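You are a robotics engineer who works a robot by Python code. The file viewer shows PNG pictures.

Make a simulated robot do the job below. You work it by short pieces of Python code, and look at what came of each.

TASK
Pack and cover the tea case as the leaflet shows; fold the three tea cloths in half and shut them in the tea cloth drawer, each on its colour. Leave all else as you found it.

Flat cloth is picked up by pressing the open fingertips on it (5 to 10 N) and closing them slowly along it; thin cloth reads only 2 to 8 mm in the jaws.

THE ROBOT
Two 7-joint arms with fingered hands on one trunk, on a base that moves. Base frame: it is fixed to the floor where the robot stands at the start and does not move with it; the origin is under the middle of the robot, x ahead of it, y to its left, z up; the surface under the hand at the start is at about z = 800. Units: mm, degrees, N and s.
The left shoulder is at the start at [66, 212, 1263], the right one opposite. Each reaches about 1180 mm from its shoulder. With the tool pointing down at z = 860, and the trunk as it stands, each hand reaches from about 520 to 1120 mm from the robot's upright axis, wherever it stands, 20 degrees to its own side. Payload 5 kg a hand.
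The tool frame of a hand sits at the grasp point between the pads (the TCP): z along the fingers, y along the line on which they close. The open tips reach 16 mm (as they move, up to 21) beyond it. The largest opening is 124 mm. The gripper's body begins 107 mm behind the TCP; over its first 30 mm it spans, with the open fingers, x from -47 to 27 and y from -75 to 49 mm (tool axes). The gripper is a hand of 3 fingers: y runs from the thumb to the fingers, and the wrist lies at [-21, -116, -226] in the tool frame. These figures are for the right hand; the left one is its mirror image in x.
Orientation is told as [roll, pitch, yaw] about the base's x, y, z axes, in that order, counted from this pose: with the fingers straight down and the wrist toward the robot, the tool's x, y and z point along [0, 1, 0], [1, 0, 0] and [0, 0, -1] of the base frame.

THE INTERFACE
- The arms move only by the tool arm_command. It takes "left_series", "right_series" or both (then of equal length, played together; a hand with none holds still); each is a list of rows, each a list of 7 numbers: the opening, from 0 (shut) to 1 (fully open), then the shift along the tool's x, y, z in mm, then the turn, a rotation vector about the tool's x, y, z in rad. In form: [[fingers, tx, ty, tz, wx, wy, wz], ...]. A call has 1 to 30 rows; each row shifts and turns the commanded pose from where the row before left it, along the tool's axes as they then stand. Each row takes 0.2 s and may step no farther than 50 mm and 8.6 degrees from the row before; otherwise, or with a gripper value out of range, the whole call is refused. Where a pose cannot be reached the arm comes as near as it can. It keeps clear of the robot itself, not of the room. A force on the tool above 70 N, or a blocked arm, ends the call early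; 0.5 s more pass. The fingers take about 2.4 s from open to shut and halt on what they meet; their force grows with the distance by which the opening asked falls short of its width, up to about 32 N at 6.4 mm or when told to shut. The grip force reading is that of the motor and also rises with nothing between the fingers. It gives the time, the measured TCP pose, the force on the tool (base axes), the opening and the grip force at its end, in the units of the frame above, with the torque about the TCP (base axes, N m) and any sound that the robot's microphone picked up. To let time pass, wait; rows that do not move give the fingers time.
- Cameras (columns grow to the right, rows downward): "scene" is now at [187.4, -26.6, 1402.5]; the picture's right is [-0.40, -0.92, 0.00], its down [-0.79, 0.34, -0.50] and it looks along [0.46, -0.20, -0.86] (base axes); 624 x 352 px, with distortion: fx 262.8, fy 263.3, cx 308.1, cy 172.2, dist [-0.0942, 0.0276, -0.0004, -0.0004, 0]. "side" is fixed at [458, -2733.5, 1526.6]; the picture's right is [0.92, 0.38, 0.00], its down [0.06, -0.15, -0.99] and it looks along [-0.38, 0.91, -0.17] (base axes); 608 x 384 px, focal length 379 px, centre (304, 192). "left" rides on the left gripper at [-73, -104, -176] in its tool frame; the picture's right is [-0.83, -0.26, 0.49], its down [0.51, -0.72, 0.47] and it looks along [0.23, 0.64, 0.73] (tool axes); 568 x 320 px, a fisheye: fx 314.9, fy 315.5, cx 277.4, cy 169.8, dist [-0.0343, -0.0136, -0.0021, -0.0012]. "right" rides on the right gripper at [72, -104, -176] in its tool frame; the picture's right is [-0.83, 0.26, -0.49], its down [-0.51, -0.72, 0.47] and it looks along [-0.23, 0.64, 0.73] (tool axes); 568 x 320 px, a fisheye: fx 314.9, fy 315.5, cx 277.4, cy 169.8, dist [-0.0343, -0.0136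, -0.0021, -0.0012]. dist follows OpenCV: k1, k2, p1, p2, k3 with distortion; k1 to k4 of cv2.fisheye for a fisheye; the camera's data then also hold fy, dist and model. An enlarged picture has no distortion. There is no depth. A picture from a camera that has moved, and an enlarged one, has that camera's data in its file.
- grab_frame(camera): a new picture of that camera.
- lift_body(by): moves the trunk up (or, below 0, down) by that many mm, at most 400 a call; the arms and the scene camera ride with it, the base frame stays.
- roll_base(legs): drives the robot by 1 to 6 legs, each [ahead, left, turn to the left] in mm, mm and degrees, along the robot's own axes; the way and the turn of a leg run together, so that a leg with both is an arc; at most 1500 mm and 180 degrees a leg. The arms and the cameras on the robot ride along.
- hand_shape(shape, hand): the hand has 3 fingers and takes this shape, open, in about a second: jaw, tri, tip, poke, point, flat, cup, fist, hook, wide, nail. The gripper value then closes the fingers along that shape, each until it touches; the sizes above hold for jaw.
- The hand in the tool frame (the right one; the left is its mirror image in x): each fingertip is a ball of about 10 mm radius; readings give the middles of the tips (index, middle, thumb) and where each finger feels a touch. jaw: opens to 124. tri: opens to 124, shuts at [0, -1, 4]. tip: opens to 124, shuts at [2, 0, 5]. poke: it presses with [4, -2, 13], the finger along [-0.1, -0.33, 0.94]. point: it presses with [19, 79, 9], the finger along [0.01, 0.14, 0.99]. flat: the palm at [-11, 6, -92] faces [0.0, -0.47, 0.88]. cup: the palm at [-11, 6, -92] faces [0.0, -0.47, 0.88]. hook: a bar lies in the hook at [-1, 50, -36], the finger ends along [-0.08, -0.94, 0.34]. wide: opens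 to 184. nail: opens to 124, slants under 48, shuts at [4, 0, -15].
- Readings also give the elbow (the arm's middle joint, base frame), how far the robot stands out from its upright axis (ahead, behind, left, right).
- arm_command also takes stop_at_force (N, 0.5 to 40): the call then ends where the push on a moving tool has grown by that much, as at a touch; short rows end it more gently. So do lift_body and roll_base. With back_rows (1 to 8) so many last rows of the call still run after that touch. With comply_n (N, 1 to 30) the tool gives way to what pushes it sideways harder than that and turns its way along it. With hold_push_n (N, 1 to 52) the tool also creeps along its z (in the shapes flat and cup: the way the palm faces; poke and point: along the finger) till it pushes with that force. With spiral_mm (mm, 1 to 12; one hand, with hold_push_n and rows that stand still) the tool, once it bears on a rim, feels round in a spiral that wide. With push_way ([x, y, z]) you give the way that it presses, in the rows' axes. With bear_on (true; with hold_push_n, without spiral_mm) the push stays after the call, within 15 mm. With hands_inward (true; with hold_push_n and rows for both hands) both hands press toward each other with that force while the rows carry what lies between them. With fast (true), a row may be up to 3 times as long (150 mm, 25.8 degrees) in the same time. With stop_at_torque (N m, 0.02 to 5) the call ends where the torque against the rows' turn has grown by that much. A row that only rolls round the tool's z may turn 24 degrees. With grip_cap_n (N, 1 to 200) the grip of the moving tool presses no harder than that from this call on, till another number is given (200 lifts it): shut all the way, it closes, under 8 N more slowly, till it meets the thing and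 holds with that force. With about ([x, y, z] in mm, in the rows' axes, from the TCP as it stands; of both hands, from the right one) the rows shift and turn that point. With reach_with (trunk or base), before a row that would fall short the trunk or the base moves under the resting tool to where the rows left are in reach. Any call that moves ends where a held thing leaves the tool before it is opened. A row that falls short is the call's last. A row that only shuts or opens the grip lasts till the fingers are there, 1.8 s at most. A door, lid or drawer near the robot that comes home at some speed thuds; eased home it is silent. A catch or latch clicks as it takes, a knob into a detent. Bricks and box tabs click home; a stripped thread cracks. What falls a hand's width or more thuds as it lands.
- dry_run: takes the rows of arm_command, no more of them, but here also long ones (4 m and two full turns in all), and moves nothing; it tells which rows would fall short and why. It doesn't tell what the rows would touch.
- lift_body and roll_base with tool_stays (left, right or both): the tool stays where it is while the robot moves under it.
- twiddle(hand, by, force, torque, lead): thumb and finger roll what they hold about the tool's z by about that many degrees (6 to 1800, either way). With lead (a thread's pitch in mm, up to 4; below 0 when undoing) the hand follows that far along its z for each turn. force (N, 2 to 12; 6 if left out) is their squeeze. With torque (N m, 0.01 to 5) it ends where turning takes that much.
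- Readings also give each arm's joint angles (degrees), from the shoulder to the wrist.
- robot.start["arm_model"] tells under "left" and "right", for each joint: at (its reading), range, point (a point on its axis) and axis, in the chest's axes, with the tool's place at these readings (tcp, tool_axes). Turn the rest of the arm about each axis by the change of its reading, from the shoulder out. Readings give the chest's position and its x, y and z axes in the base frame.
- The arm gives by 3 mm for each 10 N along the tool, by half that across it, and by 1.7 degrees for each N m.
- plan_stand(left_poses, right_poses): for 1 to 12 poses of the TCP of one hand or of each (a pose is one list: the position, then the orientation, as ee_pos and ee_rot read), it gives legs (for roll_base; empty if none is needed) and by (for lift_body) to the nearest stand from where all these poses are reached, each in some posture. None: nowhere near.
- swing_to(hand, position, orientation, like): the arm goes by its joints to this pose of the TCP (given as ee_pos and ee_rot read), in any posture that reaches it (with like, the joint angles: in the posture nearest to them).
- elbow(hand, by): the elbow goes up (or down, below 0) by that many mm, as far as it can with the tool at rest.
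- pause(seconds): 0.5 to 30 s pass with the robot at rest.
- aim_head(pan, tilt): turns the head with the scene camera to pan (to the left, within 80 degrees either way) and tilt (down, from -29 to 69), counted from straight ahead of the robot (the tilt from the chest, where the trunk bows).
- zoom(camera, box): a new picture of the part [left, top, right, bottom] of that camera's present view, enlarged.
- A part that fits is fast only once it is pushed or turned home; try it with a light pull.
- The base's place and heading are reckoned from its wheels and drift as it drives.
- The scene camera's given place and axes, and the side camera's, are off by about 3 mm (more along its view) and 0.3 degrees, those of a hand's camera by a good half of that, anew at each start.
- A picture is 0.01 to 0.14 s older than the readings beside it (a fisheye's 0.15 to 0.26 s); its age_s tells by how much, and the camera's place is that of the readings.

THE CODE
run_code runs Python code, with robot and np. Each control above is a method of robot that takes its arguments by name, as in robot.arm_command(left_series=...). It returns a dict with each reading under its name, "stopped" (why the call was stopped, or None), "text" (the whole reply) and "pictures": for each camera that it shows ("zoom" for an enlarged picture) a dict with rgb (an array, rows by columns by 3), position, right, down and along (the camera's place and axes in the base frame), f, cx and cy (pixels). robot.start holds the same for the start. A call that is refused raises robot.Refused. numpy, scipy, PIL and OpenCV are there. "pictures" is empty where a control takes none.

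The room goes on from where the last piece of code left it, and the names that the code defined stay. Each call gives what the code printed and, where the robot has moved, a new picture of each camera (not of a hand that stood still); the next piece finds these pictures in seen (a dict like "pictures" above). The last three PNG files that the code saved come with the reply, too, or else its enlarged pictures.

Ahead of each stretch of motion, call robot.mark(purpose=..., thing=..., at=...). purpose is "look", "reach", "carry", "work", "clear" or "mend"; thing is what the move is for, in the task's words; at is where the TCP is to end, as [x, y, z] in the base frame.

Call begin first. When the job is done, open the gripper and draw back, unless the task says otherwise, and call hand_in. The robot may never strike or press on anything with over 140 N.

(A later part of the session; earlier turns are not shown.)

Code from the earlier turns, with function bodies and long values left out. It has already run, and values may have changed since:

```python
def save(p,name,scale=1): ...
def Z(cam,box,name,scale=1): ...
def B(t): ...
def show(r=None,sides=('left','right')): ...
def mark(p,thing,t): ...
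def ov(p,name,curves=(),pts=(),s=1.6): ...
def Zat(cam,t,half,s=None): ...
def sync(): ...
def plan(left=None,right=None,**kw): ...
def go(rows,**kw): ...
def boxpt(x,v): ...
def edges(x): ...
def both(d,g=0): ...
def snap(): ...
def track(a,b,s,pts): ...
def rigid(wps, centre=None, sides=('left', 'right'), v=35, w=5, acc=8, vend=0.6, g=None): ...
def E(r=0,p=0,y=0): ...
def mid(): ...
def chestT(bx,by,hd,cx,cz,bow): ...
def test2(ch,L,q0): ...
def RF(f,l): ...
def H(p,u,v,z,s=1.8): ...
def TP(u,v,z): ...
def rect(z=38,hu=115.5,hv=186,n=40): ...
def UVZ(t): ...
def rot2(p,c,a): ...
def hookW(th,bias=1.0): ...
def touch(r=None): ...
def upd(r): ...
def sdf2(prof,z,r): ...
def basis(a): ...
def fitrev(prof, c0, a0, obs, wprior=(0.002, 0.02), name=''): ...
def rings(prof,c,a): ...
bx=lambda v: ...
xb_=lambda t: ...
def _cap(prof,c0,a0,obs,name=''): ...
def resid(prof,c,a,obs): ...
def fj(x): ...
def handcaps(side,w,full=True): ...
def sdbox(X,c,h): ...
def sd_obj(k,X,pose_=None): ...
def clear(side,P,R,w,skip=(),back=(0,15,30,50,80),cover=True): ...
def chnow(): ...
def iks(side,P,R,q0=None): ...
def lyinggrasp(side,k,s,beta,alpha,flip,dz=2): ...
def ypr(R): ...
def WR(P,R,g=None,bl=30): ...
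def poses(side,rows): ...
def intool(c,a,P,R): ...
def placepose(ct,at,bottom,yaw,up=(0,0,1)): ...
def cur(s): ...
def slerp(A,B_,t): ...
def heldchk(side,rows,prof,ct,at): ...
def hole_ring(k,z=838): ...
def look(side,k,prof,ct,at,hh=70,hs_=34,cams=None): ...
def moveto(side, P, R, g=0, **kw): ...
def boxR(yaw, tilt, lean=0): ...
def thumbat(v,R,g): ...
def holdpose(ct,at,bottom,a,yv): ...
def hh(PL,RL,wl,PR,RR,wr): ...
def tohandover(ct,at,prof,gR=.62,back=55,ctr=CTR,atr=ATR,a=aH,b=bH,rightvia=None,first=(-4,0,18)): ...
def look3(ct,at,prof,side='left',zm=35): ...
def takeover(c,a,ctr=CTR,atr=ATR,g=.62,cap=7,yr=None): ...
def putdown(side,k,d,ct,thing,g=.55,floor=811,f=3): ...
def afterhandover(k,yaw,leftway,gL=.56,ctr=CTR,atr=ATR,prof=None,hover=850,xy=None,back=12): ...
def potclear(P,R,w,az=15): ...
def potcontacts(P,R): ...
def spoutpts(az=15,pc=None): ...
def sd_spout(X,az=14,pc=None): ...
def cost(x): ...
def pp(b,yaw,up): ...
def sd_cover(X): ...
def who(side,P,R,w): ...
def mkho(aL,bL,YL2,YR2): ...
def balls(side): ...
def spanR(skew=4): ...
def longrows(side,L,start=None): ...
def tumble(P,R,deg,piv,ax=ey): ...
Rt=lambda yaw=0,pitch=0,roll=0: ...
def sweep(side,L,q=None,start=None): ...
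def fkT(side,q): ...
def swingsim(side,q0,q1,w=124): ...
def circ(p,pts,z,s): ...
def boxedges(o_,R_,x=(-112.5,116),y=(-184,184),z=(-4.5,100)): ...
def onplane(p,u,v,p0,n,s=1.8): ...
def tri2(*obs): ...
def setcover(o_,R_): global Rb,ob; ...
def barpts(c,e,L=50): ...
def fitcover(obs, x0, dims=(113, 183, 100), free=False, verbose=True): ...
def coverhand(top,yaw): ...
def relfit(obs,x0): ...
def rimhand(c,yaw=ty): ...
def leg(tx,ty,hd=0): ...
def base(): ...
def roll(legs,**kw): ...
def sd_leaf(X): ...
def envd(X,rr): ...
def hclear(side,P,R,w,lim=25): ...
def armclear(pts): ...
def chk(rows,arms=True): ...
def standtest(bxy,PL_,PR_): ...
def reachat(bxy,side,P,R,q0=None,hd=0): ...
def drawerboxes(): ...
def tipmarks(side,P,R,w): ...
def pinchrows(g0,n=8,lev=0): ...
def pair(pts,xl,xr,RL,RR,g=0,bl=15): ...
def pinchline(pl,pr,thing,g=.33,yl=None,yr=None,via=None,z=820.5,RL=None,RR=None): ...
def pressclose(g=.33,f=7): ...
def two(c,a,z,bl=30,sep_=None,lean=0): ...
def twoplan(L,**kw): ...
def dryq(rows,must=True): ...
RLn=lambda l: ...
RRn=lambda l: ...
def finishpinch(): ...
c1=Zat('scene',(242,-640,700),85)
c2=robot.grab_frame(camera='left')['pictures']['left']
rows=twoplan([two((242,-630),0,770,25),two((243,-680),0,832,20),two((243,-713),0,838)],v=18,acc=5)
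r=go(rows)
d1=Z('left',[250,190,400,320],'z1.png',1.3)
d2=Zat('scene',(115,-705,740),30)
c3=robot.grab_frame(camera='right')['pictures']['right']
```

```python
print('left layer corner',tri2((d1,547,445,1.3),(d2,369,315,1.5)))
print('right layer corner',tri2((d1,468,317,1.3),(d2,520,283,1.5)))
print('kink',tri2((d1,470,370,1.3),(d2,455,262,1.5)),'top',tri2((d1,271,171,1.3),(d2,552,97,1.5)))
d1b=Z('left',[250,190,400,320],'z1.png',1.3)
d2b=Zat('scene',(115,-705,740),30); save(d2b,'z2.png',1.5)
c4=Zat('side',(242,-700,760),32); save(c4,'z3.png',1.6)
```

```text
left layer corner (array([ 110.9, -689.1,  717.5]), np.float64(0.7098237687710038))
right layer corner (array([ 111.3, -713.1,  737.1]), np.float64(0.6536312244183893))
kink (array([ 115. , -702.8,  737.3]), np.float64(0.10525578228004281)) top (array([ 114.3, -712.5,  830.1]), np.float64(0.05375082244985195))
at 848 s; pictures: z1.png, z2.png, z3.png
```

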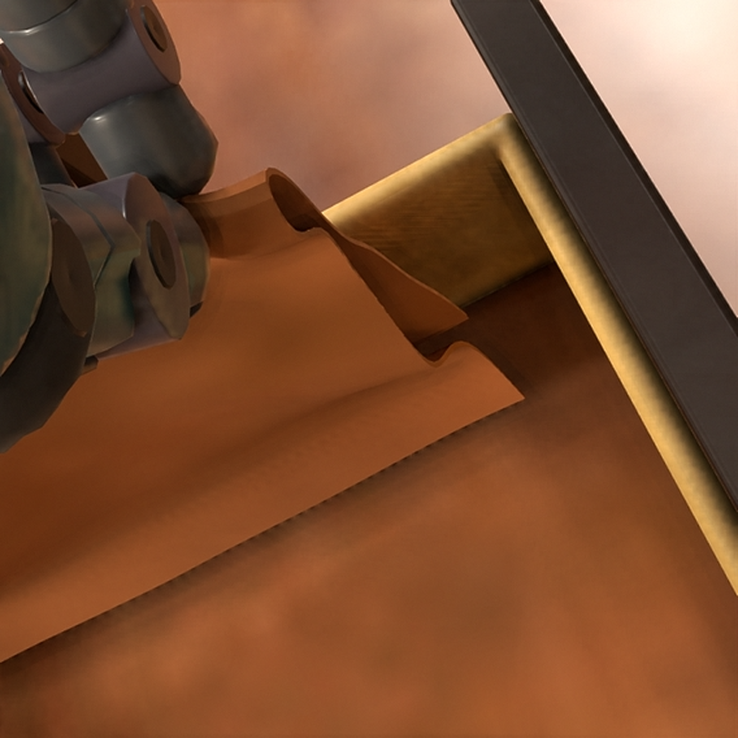

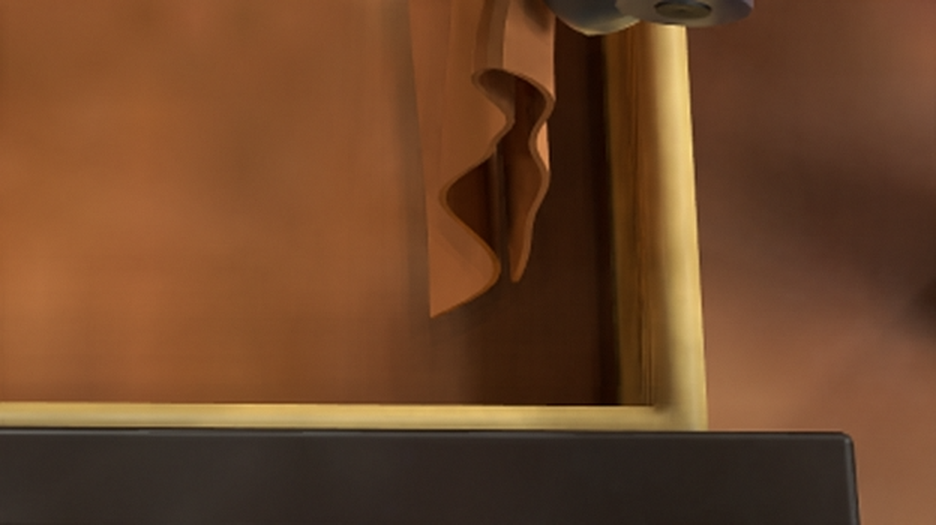

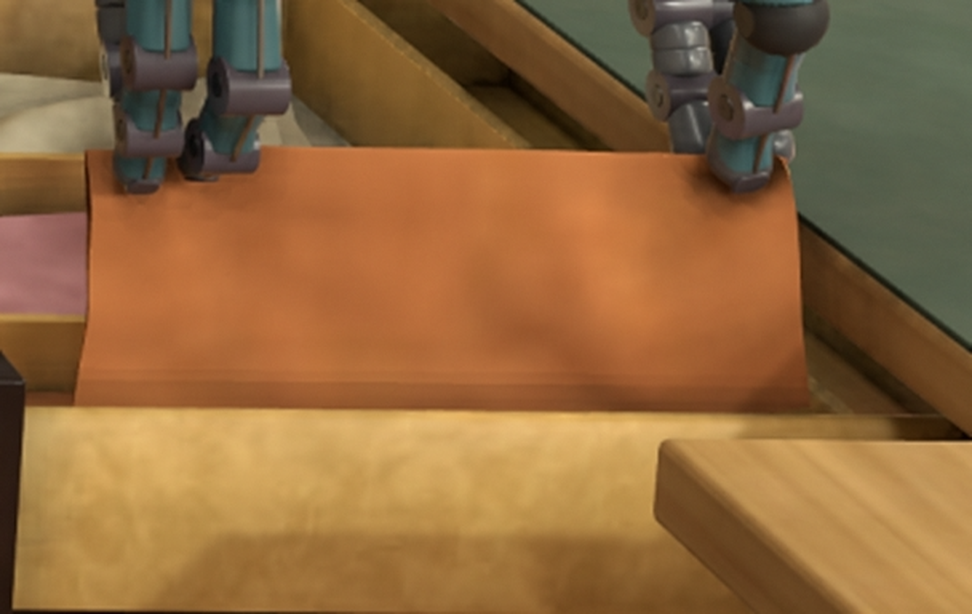

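```python
r=upd(robot.pause(seconds=1.5))
d1=Z('left',[250,190,400,320],'z1.png',1.3)
d2=Zat('scene',(115,-705,740),30); save(d2,'z2.png',1.5)
d3=Z('left',[90,200,400,320],'z3.png',1.3)
```

```text
at 850 s; pictures: scene, side, z1.png, z2.png, z3.png
```

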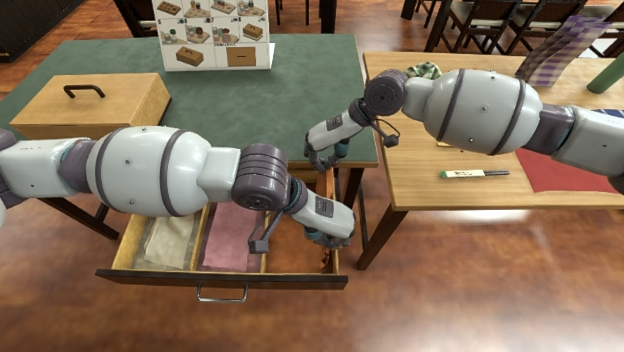

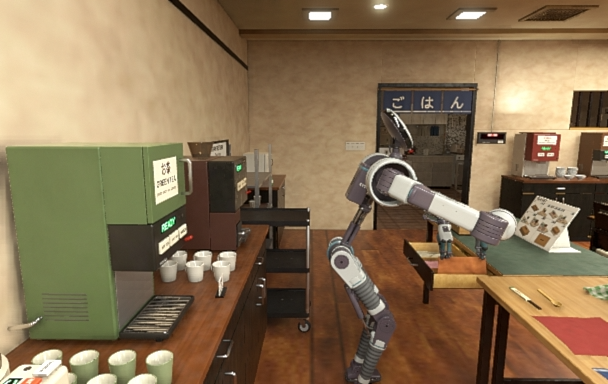

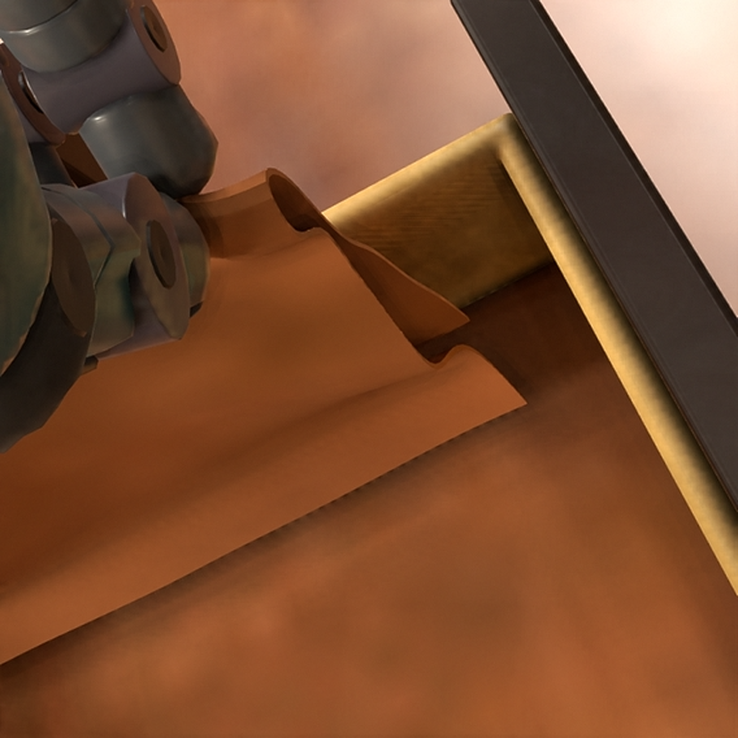

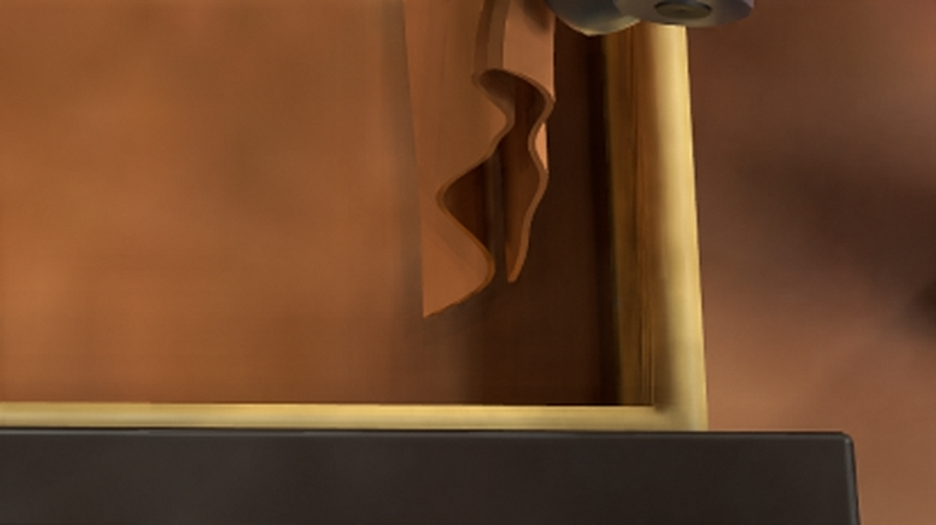

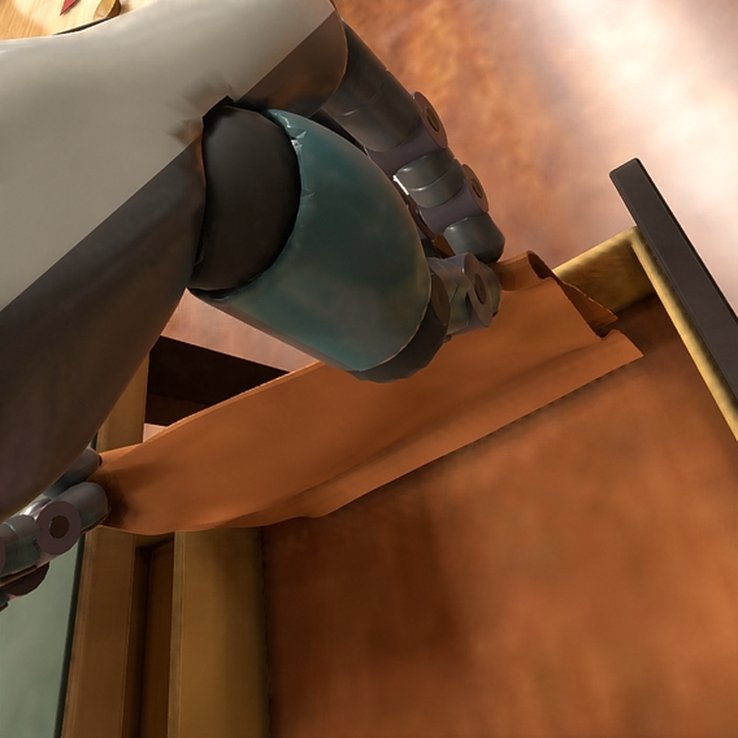

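```python
sep=205; sync()
pts=[((243,-735),880,18),((243,-778),880,18),((243,-778),846,14),((243,-705),826,30),((242,-660),770,30),((241,-634),729,18),((241,-612),716,12),((241,-592),714,0)]
rows=twoplan([two(c,0,z,bl) for c,z,bl in pts],v=15,acc=5)
chk(rows); dryq(rows,must=False)
ov(robot.grab_frame(camera='scene')['pictures']['scene'],'s.png',[np.array([B([x,-778,z]) for x in np.linspace(108,376,30) for z in (720,)])],s=1.8)
```

```text
left 27 rows; nearest {'dfront': (22.8, 27), 'div2': (18.2, 27)} q [  84.   56. -104.  127.   62.  -35.  -18.] elb [  57.  -77. 1103.]
right 27 rows; nearest {'table': (13.0, 27), 'dback': (22.5, 27), 'div2': (12.2, 27)} q [ 86.  31. -91.  97.  80. -44. -30.] elb [  185. -1097.  1051.]
arm to arm 109 row 9
{'left': 27, 'right': 27} ['every row is in reach']
at 850 s; pictures: scene, side, s.png
```

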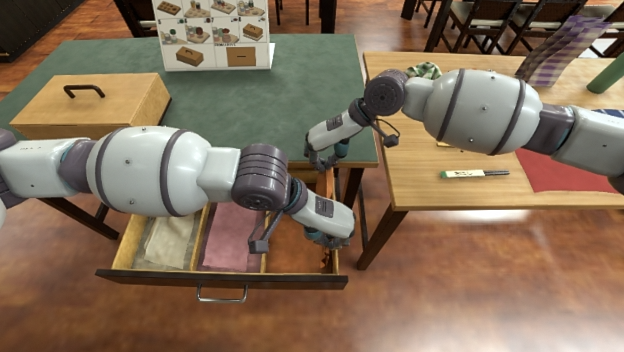

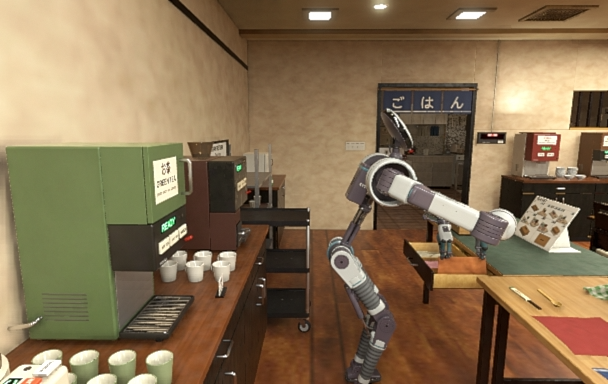

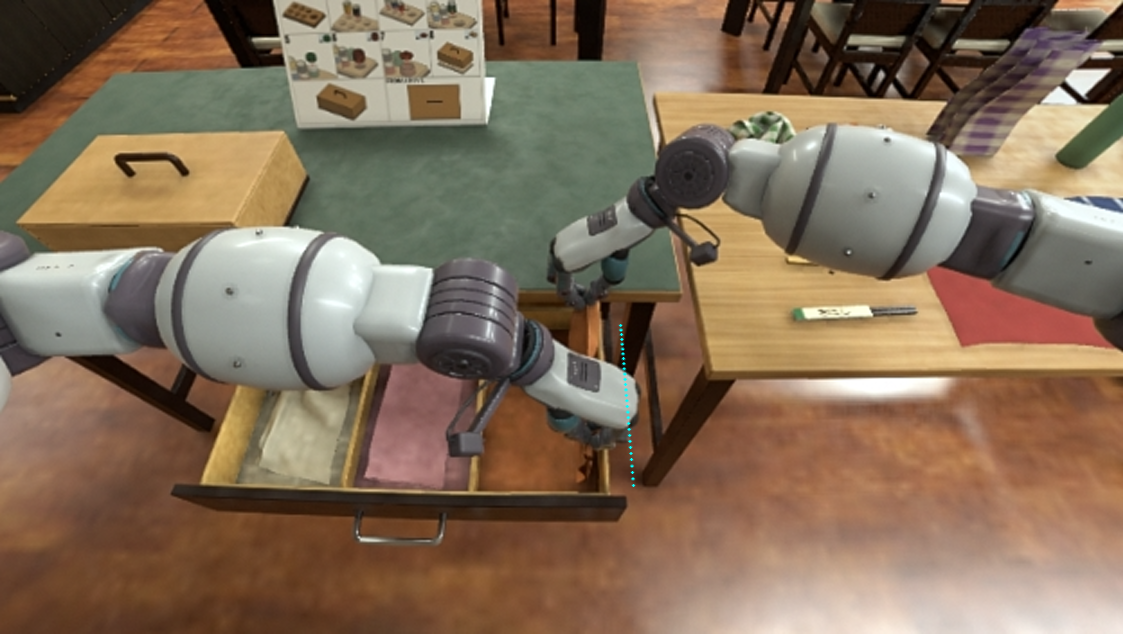

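```python
mark('mend','orange tea cloth',(139,-592,714))
r=go(rows); show(r)
r=upd(robot.pause(seconds=.6))
c1=Zat('scene',(242,-650,700),85); save(c1,'z1.png',1.6)
d1=Zat('scene',(125,-680,690),28); save(d1,'z2.png',1.6)
c3=robot.grab_frame(camera='right')['pictures']['right']; save(c3,'r.png',1.6)
```

```text
t: 855.8
   left joints allow a turn about the tool's z of: [220.0, -150.0]
   right joints allow a turn about the tool's z of: [130.0, -160.0]
left T [ 137.8 -591.9  714.1] [  0.    0.  -89.9] w 3.6 grip 25.0 F [ 0.8 -0.2 -0.3] Tq [-6.  2.  2.] elb [  55.  -79. 1102.] q [  84.   56. -103.  127.   62.  -36.  -18.]
right T [ 342.8 -590.9  712.7] [-0.1  0.  90. ] w 3.0 grip 24.6 F [-0.7  0.3  0. ] Tq [-1.  2. -2.] elb [  183. -1094.  1050.] q [ 86.  31. -91.  97.  80. -44. -29.]
at 857 s; pictures: scene, right, left, side, z1.png, z2.png, r.png
```

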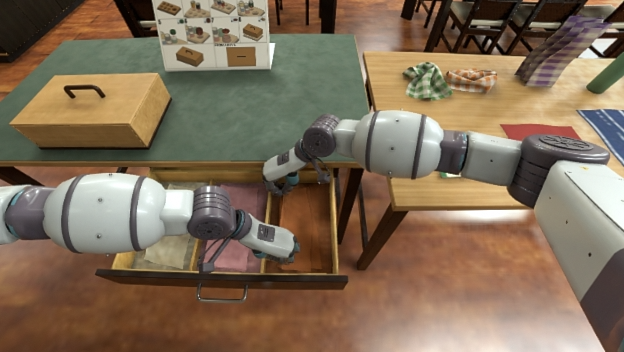

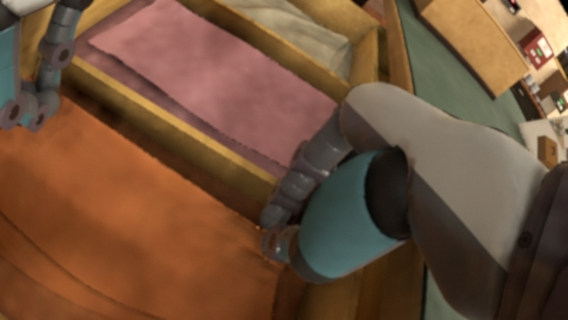

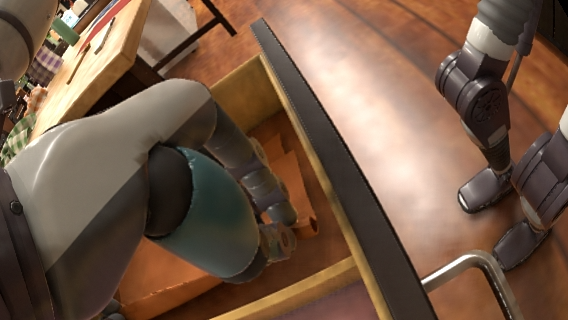

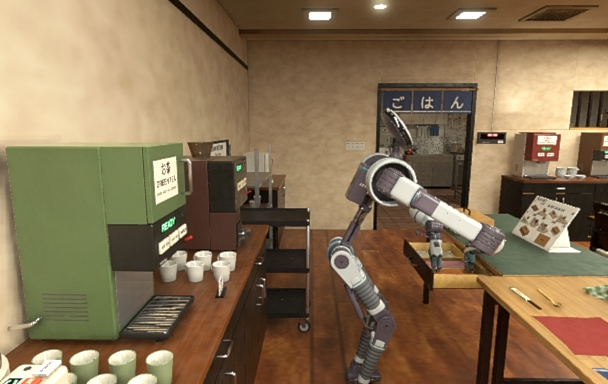

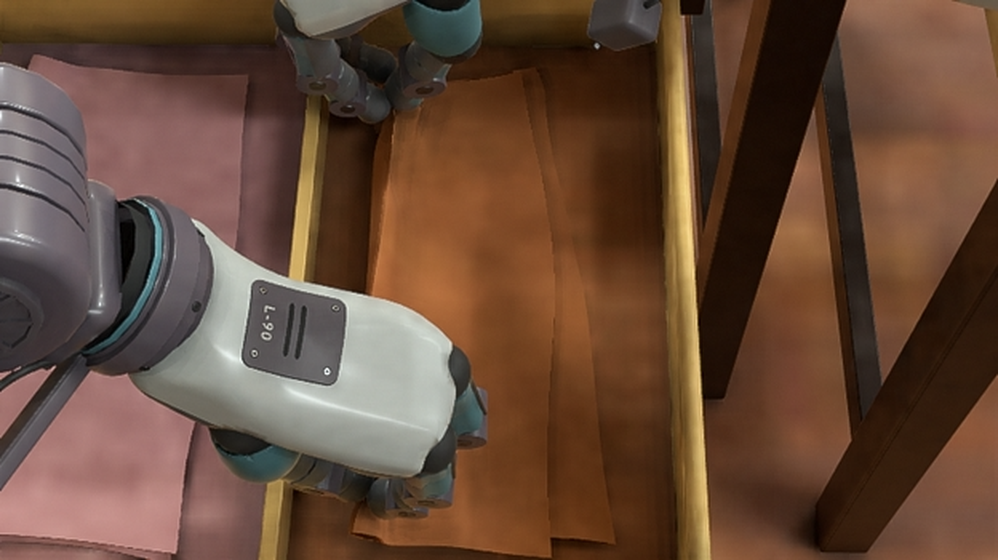

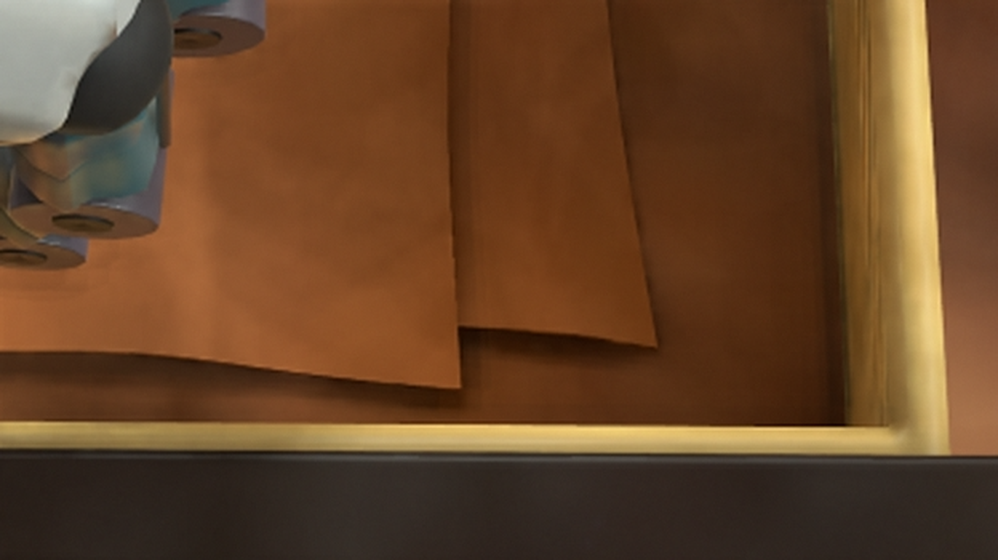

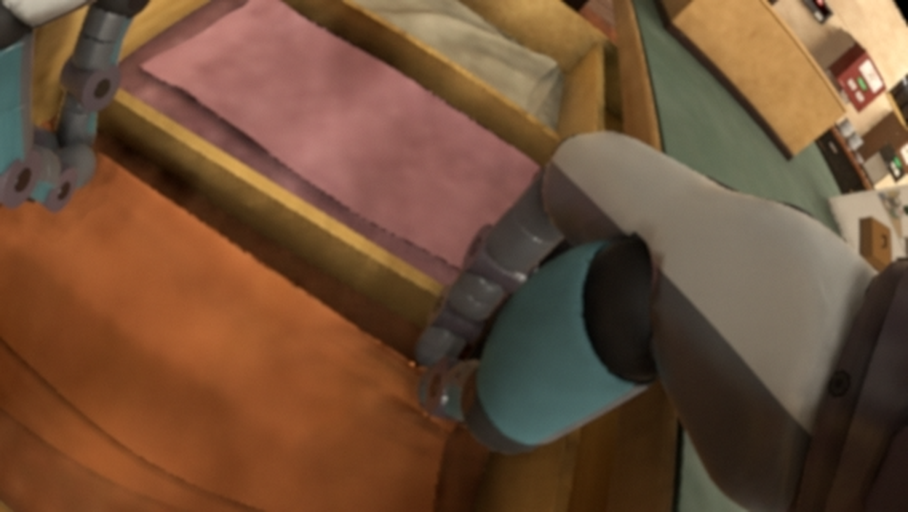

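```python
for n,(u,v,z) in dict(up_near=(551,557,684),lo_near=(614,543,680),up_mid=(555,300,684),lo_mid=(585,300,680),up_far=(522,70,684),lo_far=(541,69,680),fold_n=(352,530,690),fold_f=(374,160,690)).items(): print(n,H(c1,u,v,z,1.6).round())
```

```text
up_near [ 111. -674.  684.]
lo_near [ 118. -704.  680.]
up_mid [ 236. -677.  684.]
lo_mid [ 238. -692.  680.]
up_far [ 372. -659.  684.]
lo_far [ 375. -669.  680.]
fold_n [ 121. -582.  690.]
fold_f [ 312. -580.  690.]
at 857 s; pictures: none, as the robot has not moved
```

```python
sync()
mark('carry','orange tea cloth',(138,-609,703))
rows=plan(left=[WR((138.5,-609,703),Rt(-92),0)],right=[WR((342.5,-599,704),Rt(90),0)],v=5,acc=3)
chk(rows); dryq(rows)
r=go(rows); show(r)
c1=Zat('scene',(242,-650,700),85); save(c1,'z1.png',1.6)
d1=Zat('scene',(125,-680,690),28); save(d1,'z2.png',1.6)
d3=Z('left',[255,120,335,245],'z3.png',1.3)
```

```text
left 6 rows; nearest {'dfront': (20.9, 6), 'div2': (19.5, 1), 'dfloor': (16.0, 6)} q [  83.   54. -103.  125.   62.  -36.  -19.] elb [  70.  -92. 1090.]
right 6 rows; nearest {'table': (10.8, 6), 'dback': (23.1, 4), 'div2': (8.7, 5), 'dfloor': (17.0, 6)} q [ 85.  32. -91.  97.  80. -43. -31.] elb [  180. -1100.  1047.]
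arm to arm 105 row 6
{'left': 6, 'right': 6} ['every row is in reach']
   t: 858.0
   left joints allow a turn about the tool's z of: [220.0, -160.0]
   right joints allow a turn about the tool's z of: [130.0, -160.0]
left T [ 137.2 -609.2  701.4] [  0.    0.2 -92.1] w 3.6 grip 24.6 F [0.5 0.8 0.8] Tq [-1.  3. -2.] elb [  68.  -91. 1086.] q [  83.   54. -103.  125.   61.  -36.  -18.]
right T [ 341.8 -598.5  703.7] [ 0.4  0.1 90.1] w 3.0 grip 24.9 F [-0.3 -0.2  0.9] Tq [ 2.  0. -1.] elb [  181. -1100.  1048.] q [ 85.  32. -91.  96.  81. -44. -31.]
at 858 s; pictures: scene, right, left, side, z1.png, z2.png, z3.png
```

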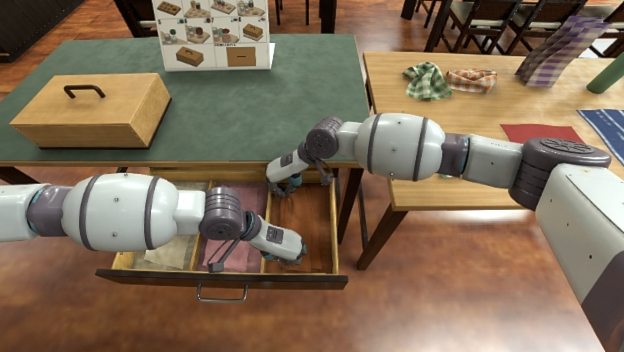

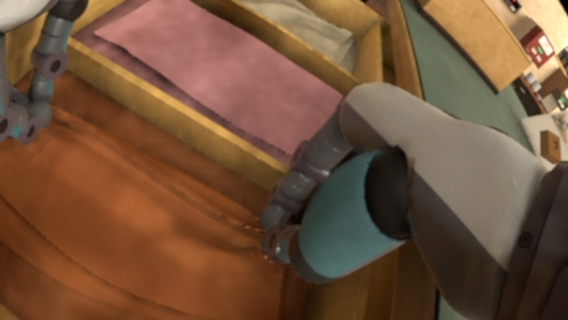

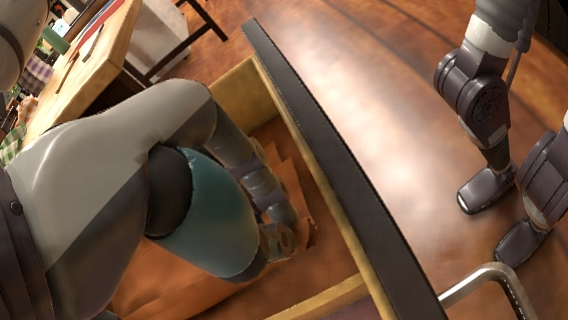

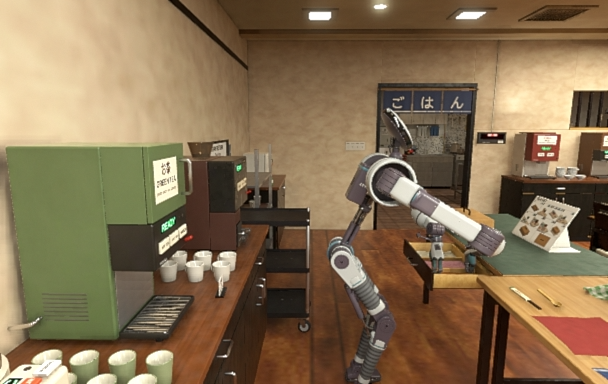

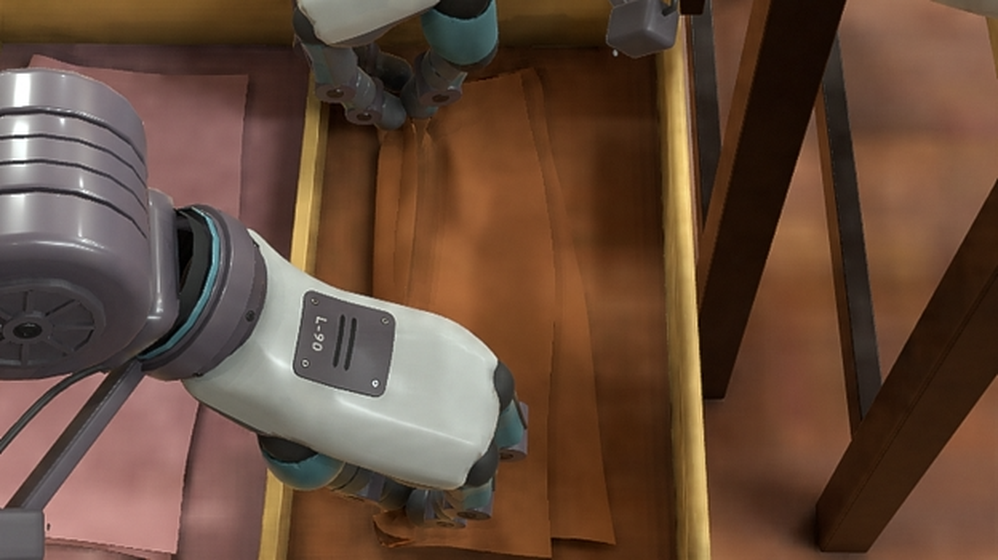

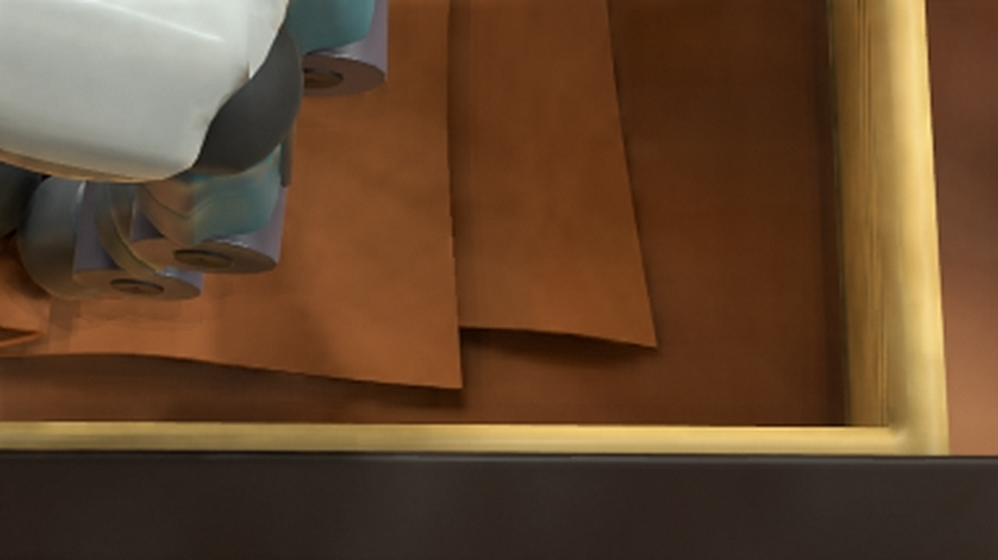

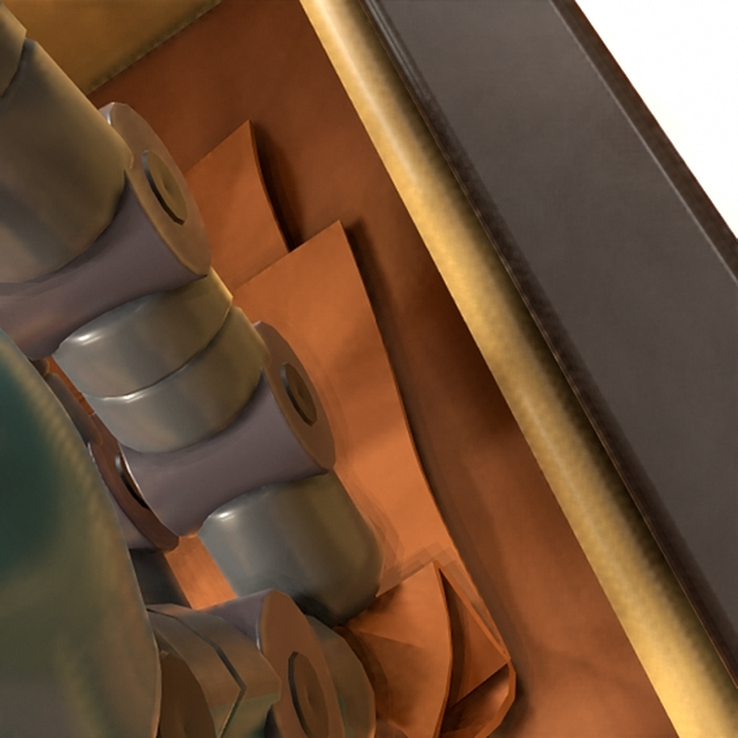

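```python
sync()
def pr2(yl,zl,yr,zr,bl=12,xc=241.,s_=205.):
    dx=np.sqrt(s_**2-(yl-yr)**2-(zl-zr)**2); a=np.degrees(np.arctan2(yr-yl,dx))
    return WR((xc-dx/2,yl,zl),Rt(a-90),0,bl),WR((xc+dx/2,yr,zr),Rt(a+90),0,bl)
mark('mend','orange tea cloth',(140,-703,797))
rows=twoplan([pr2(-600,738,-593,736),pr2(-630,769,-618,762),pr2(-668,793,-648,782),pr2(-703,797,-677,785,0)],v=12,acc=5)
chk(rows); dryq(rows)
r=go(rows); show(r)
r=upd(robot.pause(seconds=.6))
d1=Z('left',[250,170,400,320],'z1.png',1.3)
d2=Zat('scene',(115,-690,720),32); save(d2,'z2.png',1.5)
c3=robot.grab_frame(camera='right')['pictures']['right']; save(c3,'r.png',1.6)
```

```text
left 16 rows; nearest {'dfront': (20.3, 1), 'dfloor': (18.3, 1)} q [ 83.  45. -94. 133.  49. -50.  10.] elb [ 119. -145. 1067.]
right 16 rows; nearest {'table': (11.3, 1), 'dback': (23.7, 1), 'div2': (9.9, 1), 'dfloor': (19.8, 1)} q [ 89.  41. -87. 104.  92. -51. -44.] elb [  160. -1165.  1095.]
arm to arm 104 row 16
{'left': 16, 'right': 16} ['every row is in reach']
   t: 861.8
   left joints allow a turn about the tool's z of: [250.0, -90.0]
   right joints allow a turn about the tool's z of: [180.0, -160.0]
left T [ 140.5 -701.   798.3] [ -0.1   0.2 -82.6] w 3.2 grip 25.2 F [ 1.4 -0.1 -0.1] Tq [-3. -3.  0.] elb [ 121. -143. 1069.] q [ 84.  45. -95. 133.  50. -50.  10.]
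right T [ 344.3 -678.   786.1] [ 0.   0.2 97.3] w 3.1 grip 25.3 F [-0.8 -0.4 -0.4] Tq [-0.  1.  1.] elb [  163. -1166.  1096.] q [ 90.  41. -88. 104.  93. -51. -43.]
at 863 s; pictures: scene, right, left, side, z1.png, z2.png, r.png
```

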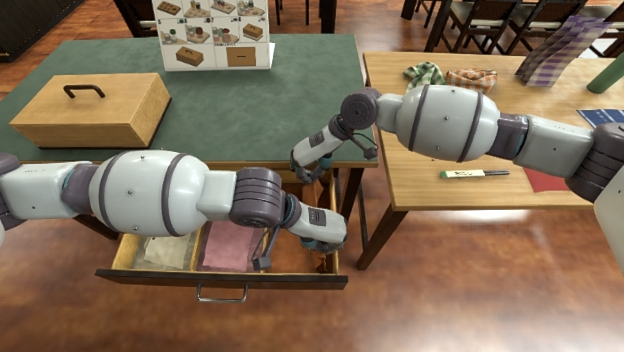

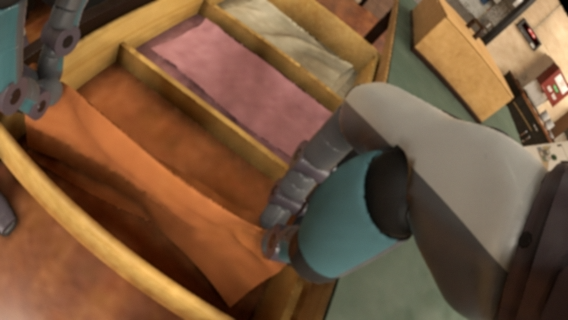

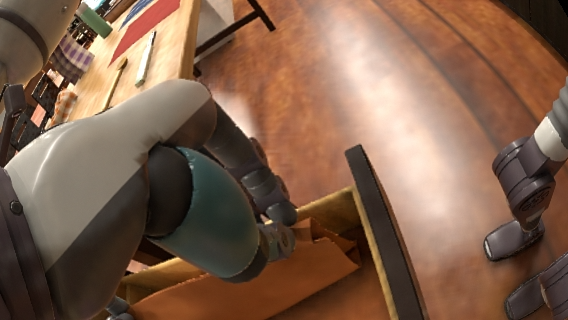

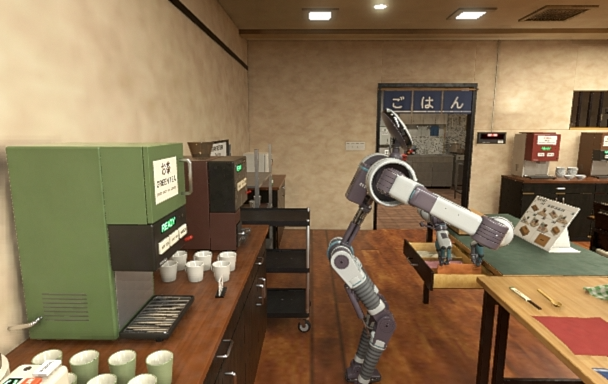

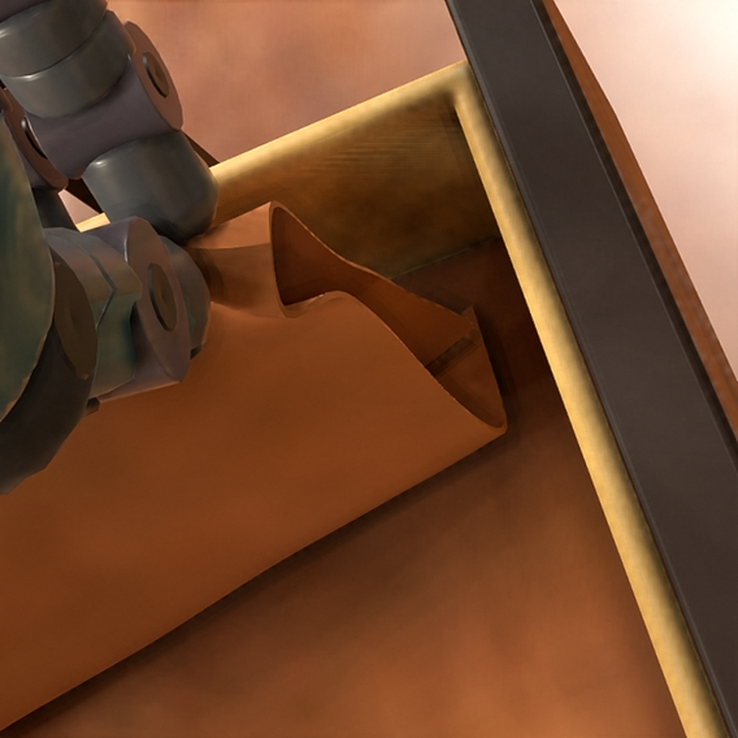

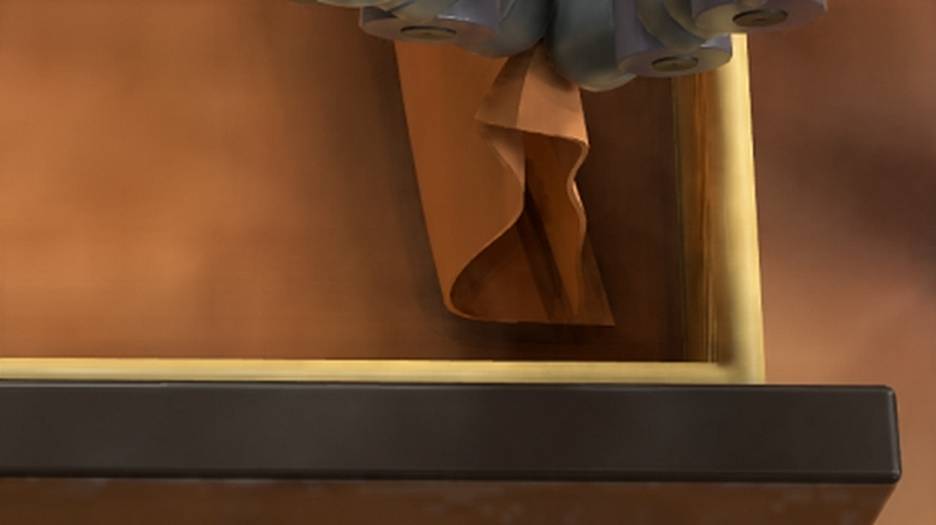

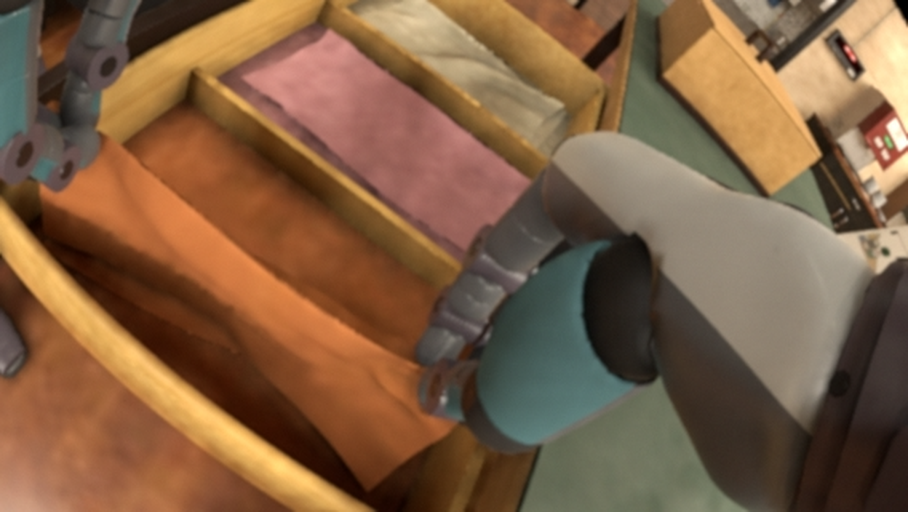

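```python
print(tri2((d1,466,318,1.3),(d2,577,316,1.5)),H(d2,614,324,681,1.5).round())
sync()
mark('carry','orange tea cloth',(139,-600,705))
rows=twoplan([pr2(-699,790,-675,778,5),pr2(-669,764,-647,754),pr2(-634,733,-615,728),pr2(-600,706,-590,707,0)],v=10,acc=4)
chk(rows); dryq(rows)
r=go(rows); show(r)
c1=Zat('scene',(242,-650,700),85); save(c1,'z1.png',1.6)
d1=Zat('scene',(125,-680,690),28); save(d1,'z2.png',1.6)
d3=Z('left',[255,120,335,245],'z3.png',1.3)
```

```text
(array([ 108.2, -711.1,  706.1]), np.float64(0.045001114059677334)) [ 113. -720.  681.]
left 17 rows; nearest {'dfront': (24.1, 17), 'dfloor': (19.0, 17), 'div2': (24.9, 17)} q [  83.   55. -103.  127.   57.  -35.  -11.] elb [  59.  -82. 1094.]
right 17 rows; nearest {'table': (12.2, 17), 'dback': (24.4, 17), 'div2': (5.9, 17), 'dfloor': (20.0, 17)} q [ 86.  30. -91.  96.  83. -44. -35.] elb [  187. -1091.  1048.]
arm to arm 106 row 1
{'left': 17, 'right': 17} ['every row is in reach']
   t: 866.5
   left joints allow a turn about the tool's z of: [220.0, -150.0]
   right joints allow a turn about the tool's z of: [130.0, -160.0]
left T [ 139.  -601.1  704.5] [  0.2  -0.3 -87. ] w 3.2 grip 24.6 F [ 1.1 -0.3  0.5] Tq [ 2.  1. -3.] elb [  59.  -81. 1092.] q [  82.   55. -103.  126.   56.  -34.  -11.]
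right T [ 342.7 -591.1  707.3] [-0.1 -0.3 92.7] w 3.1 grip 24.6 F [-0.3  0.7 -0.3] Tq [ 4.  0. -3.] elb [  185. -1091.  1048.] q [ 85.  31. -91.  96.  83. -44. -35.]
at 867 s; pictures: scene, right, left, side, z1.png, z2.png, z3.png
```

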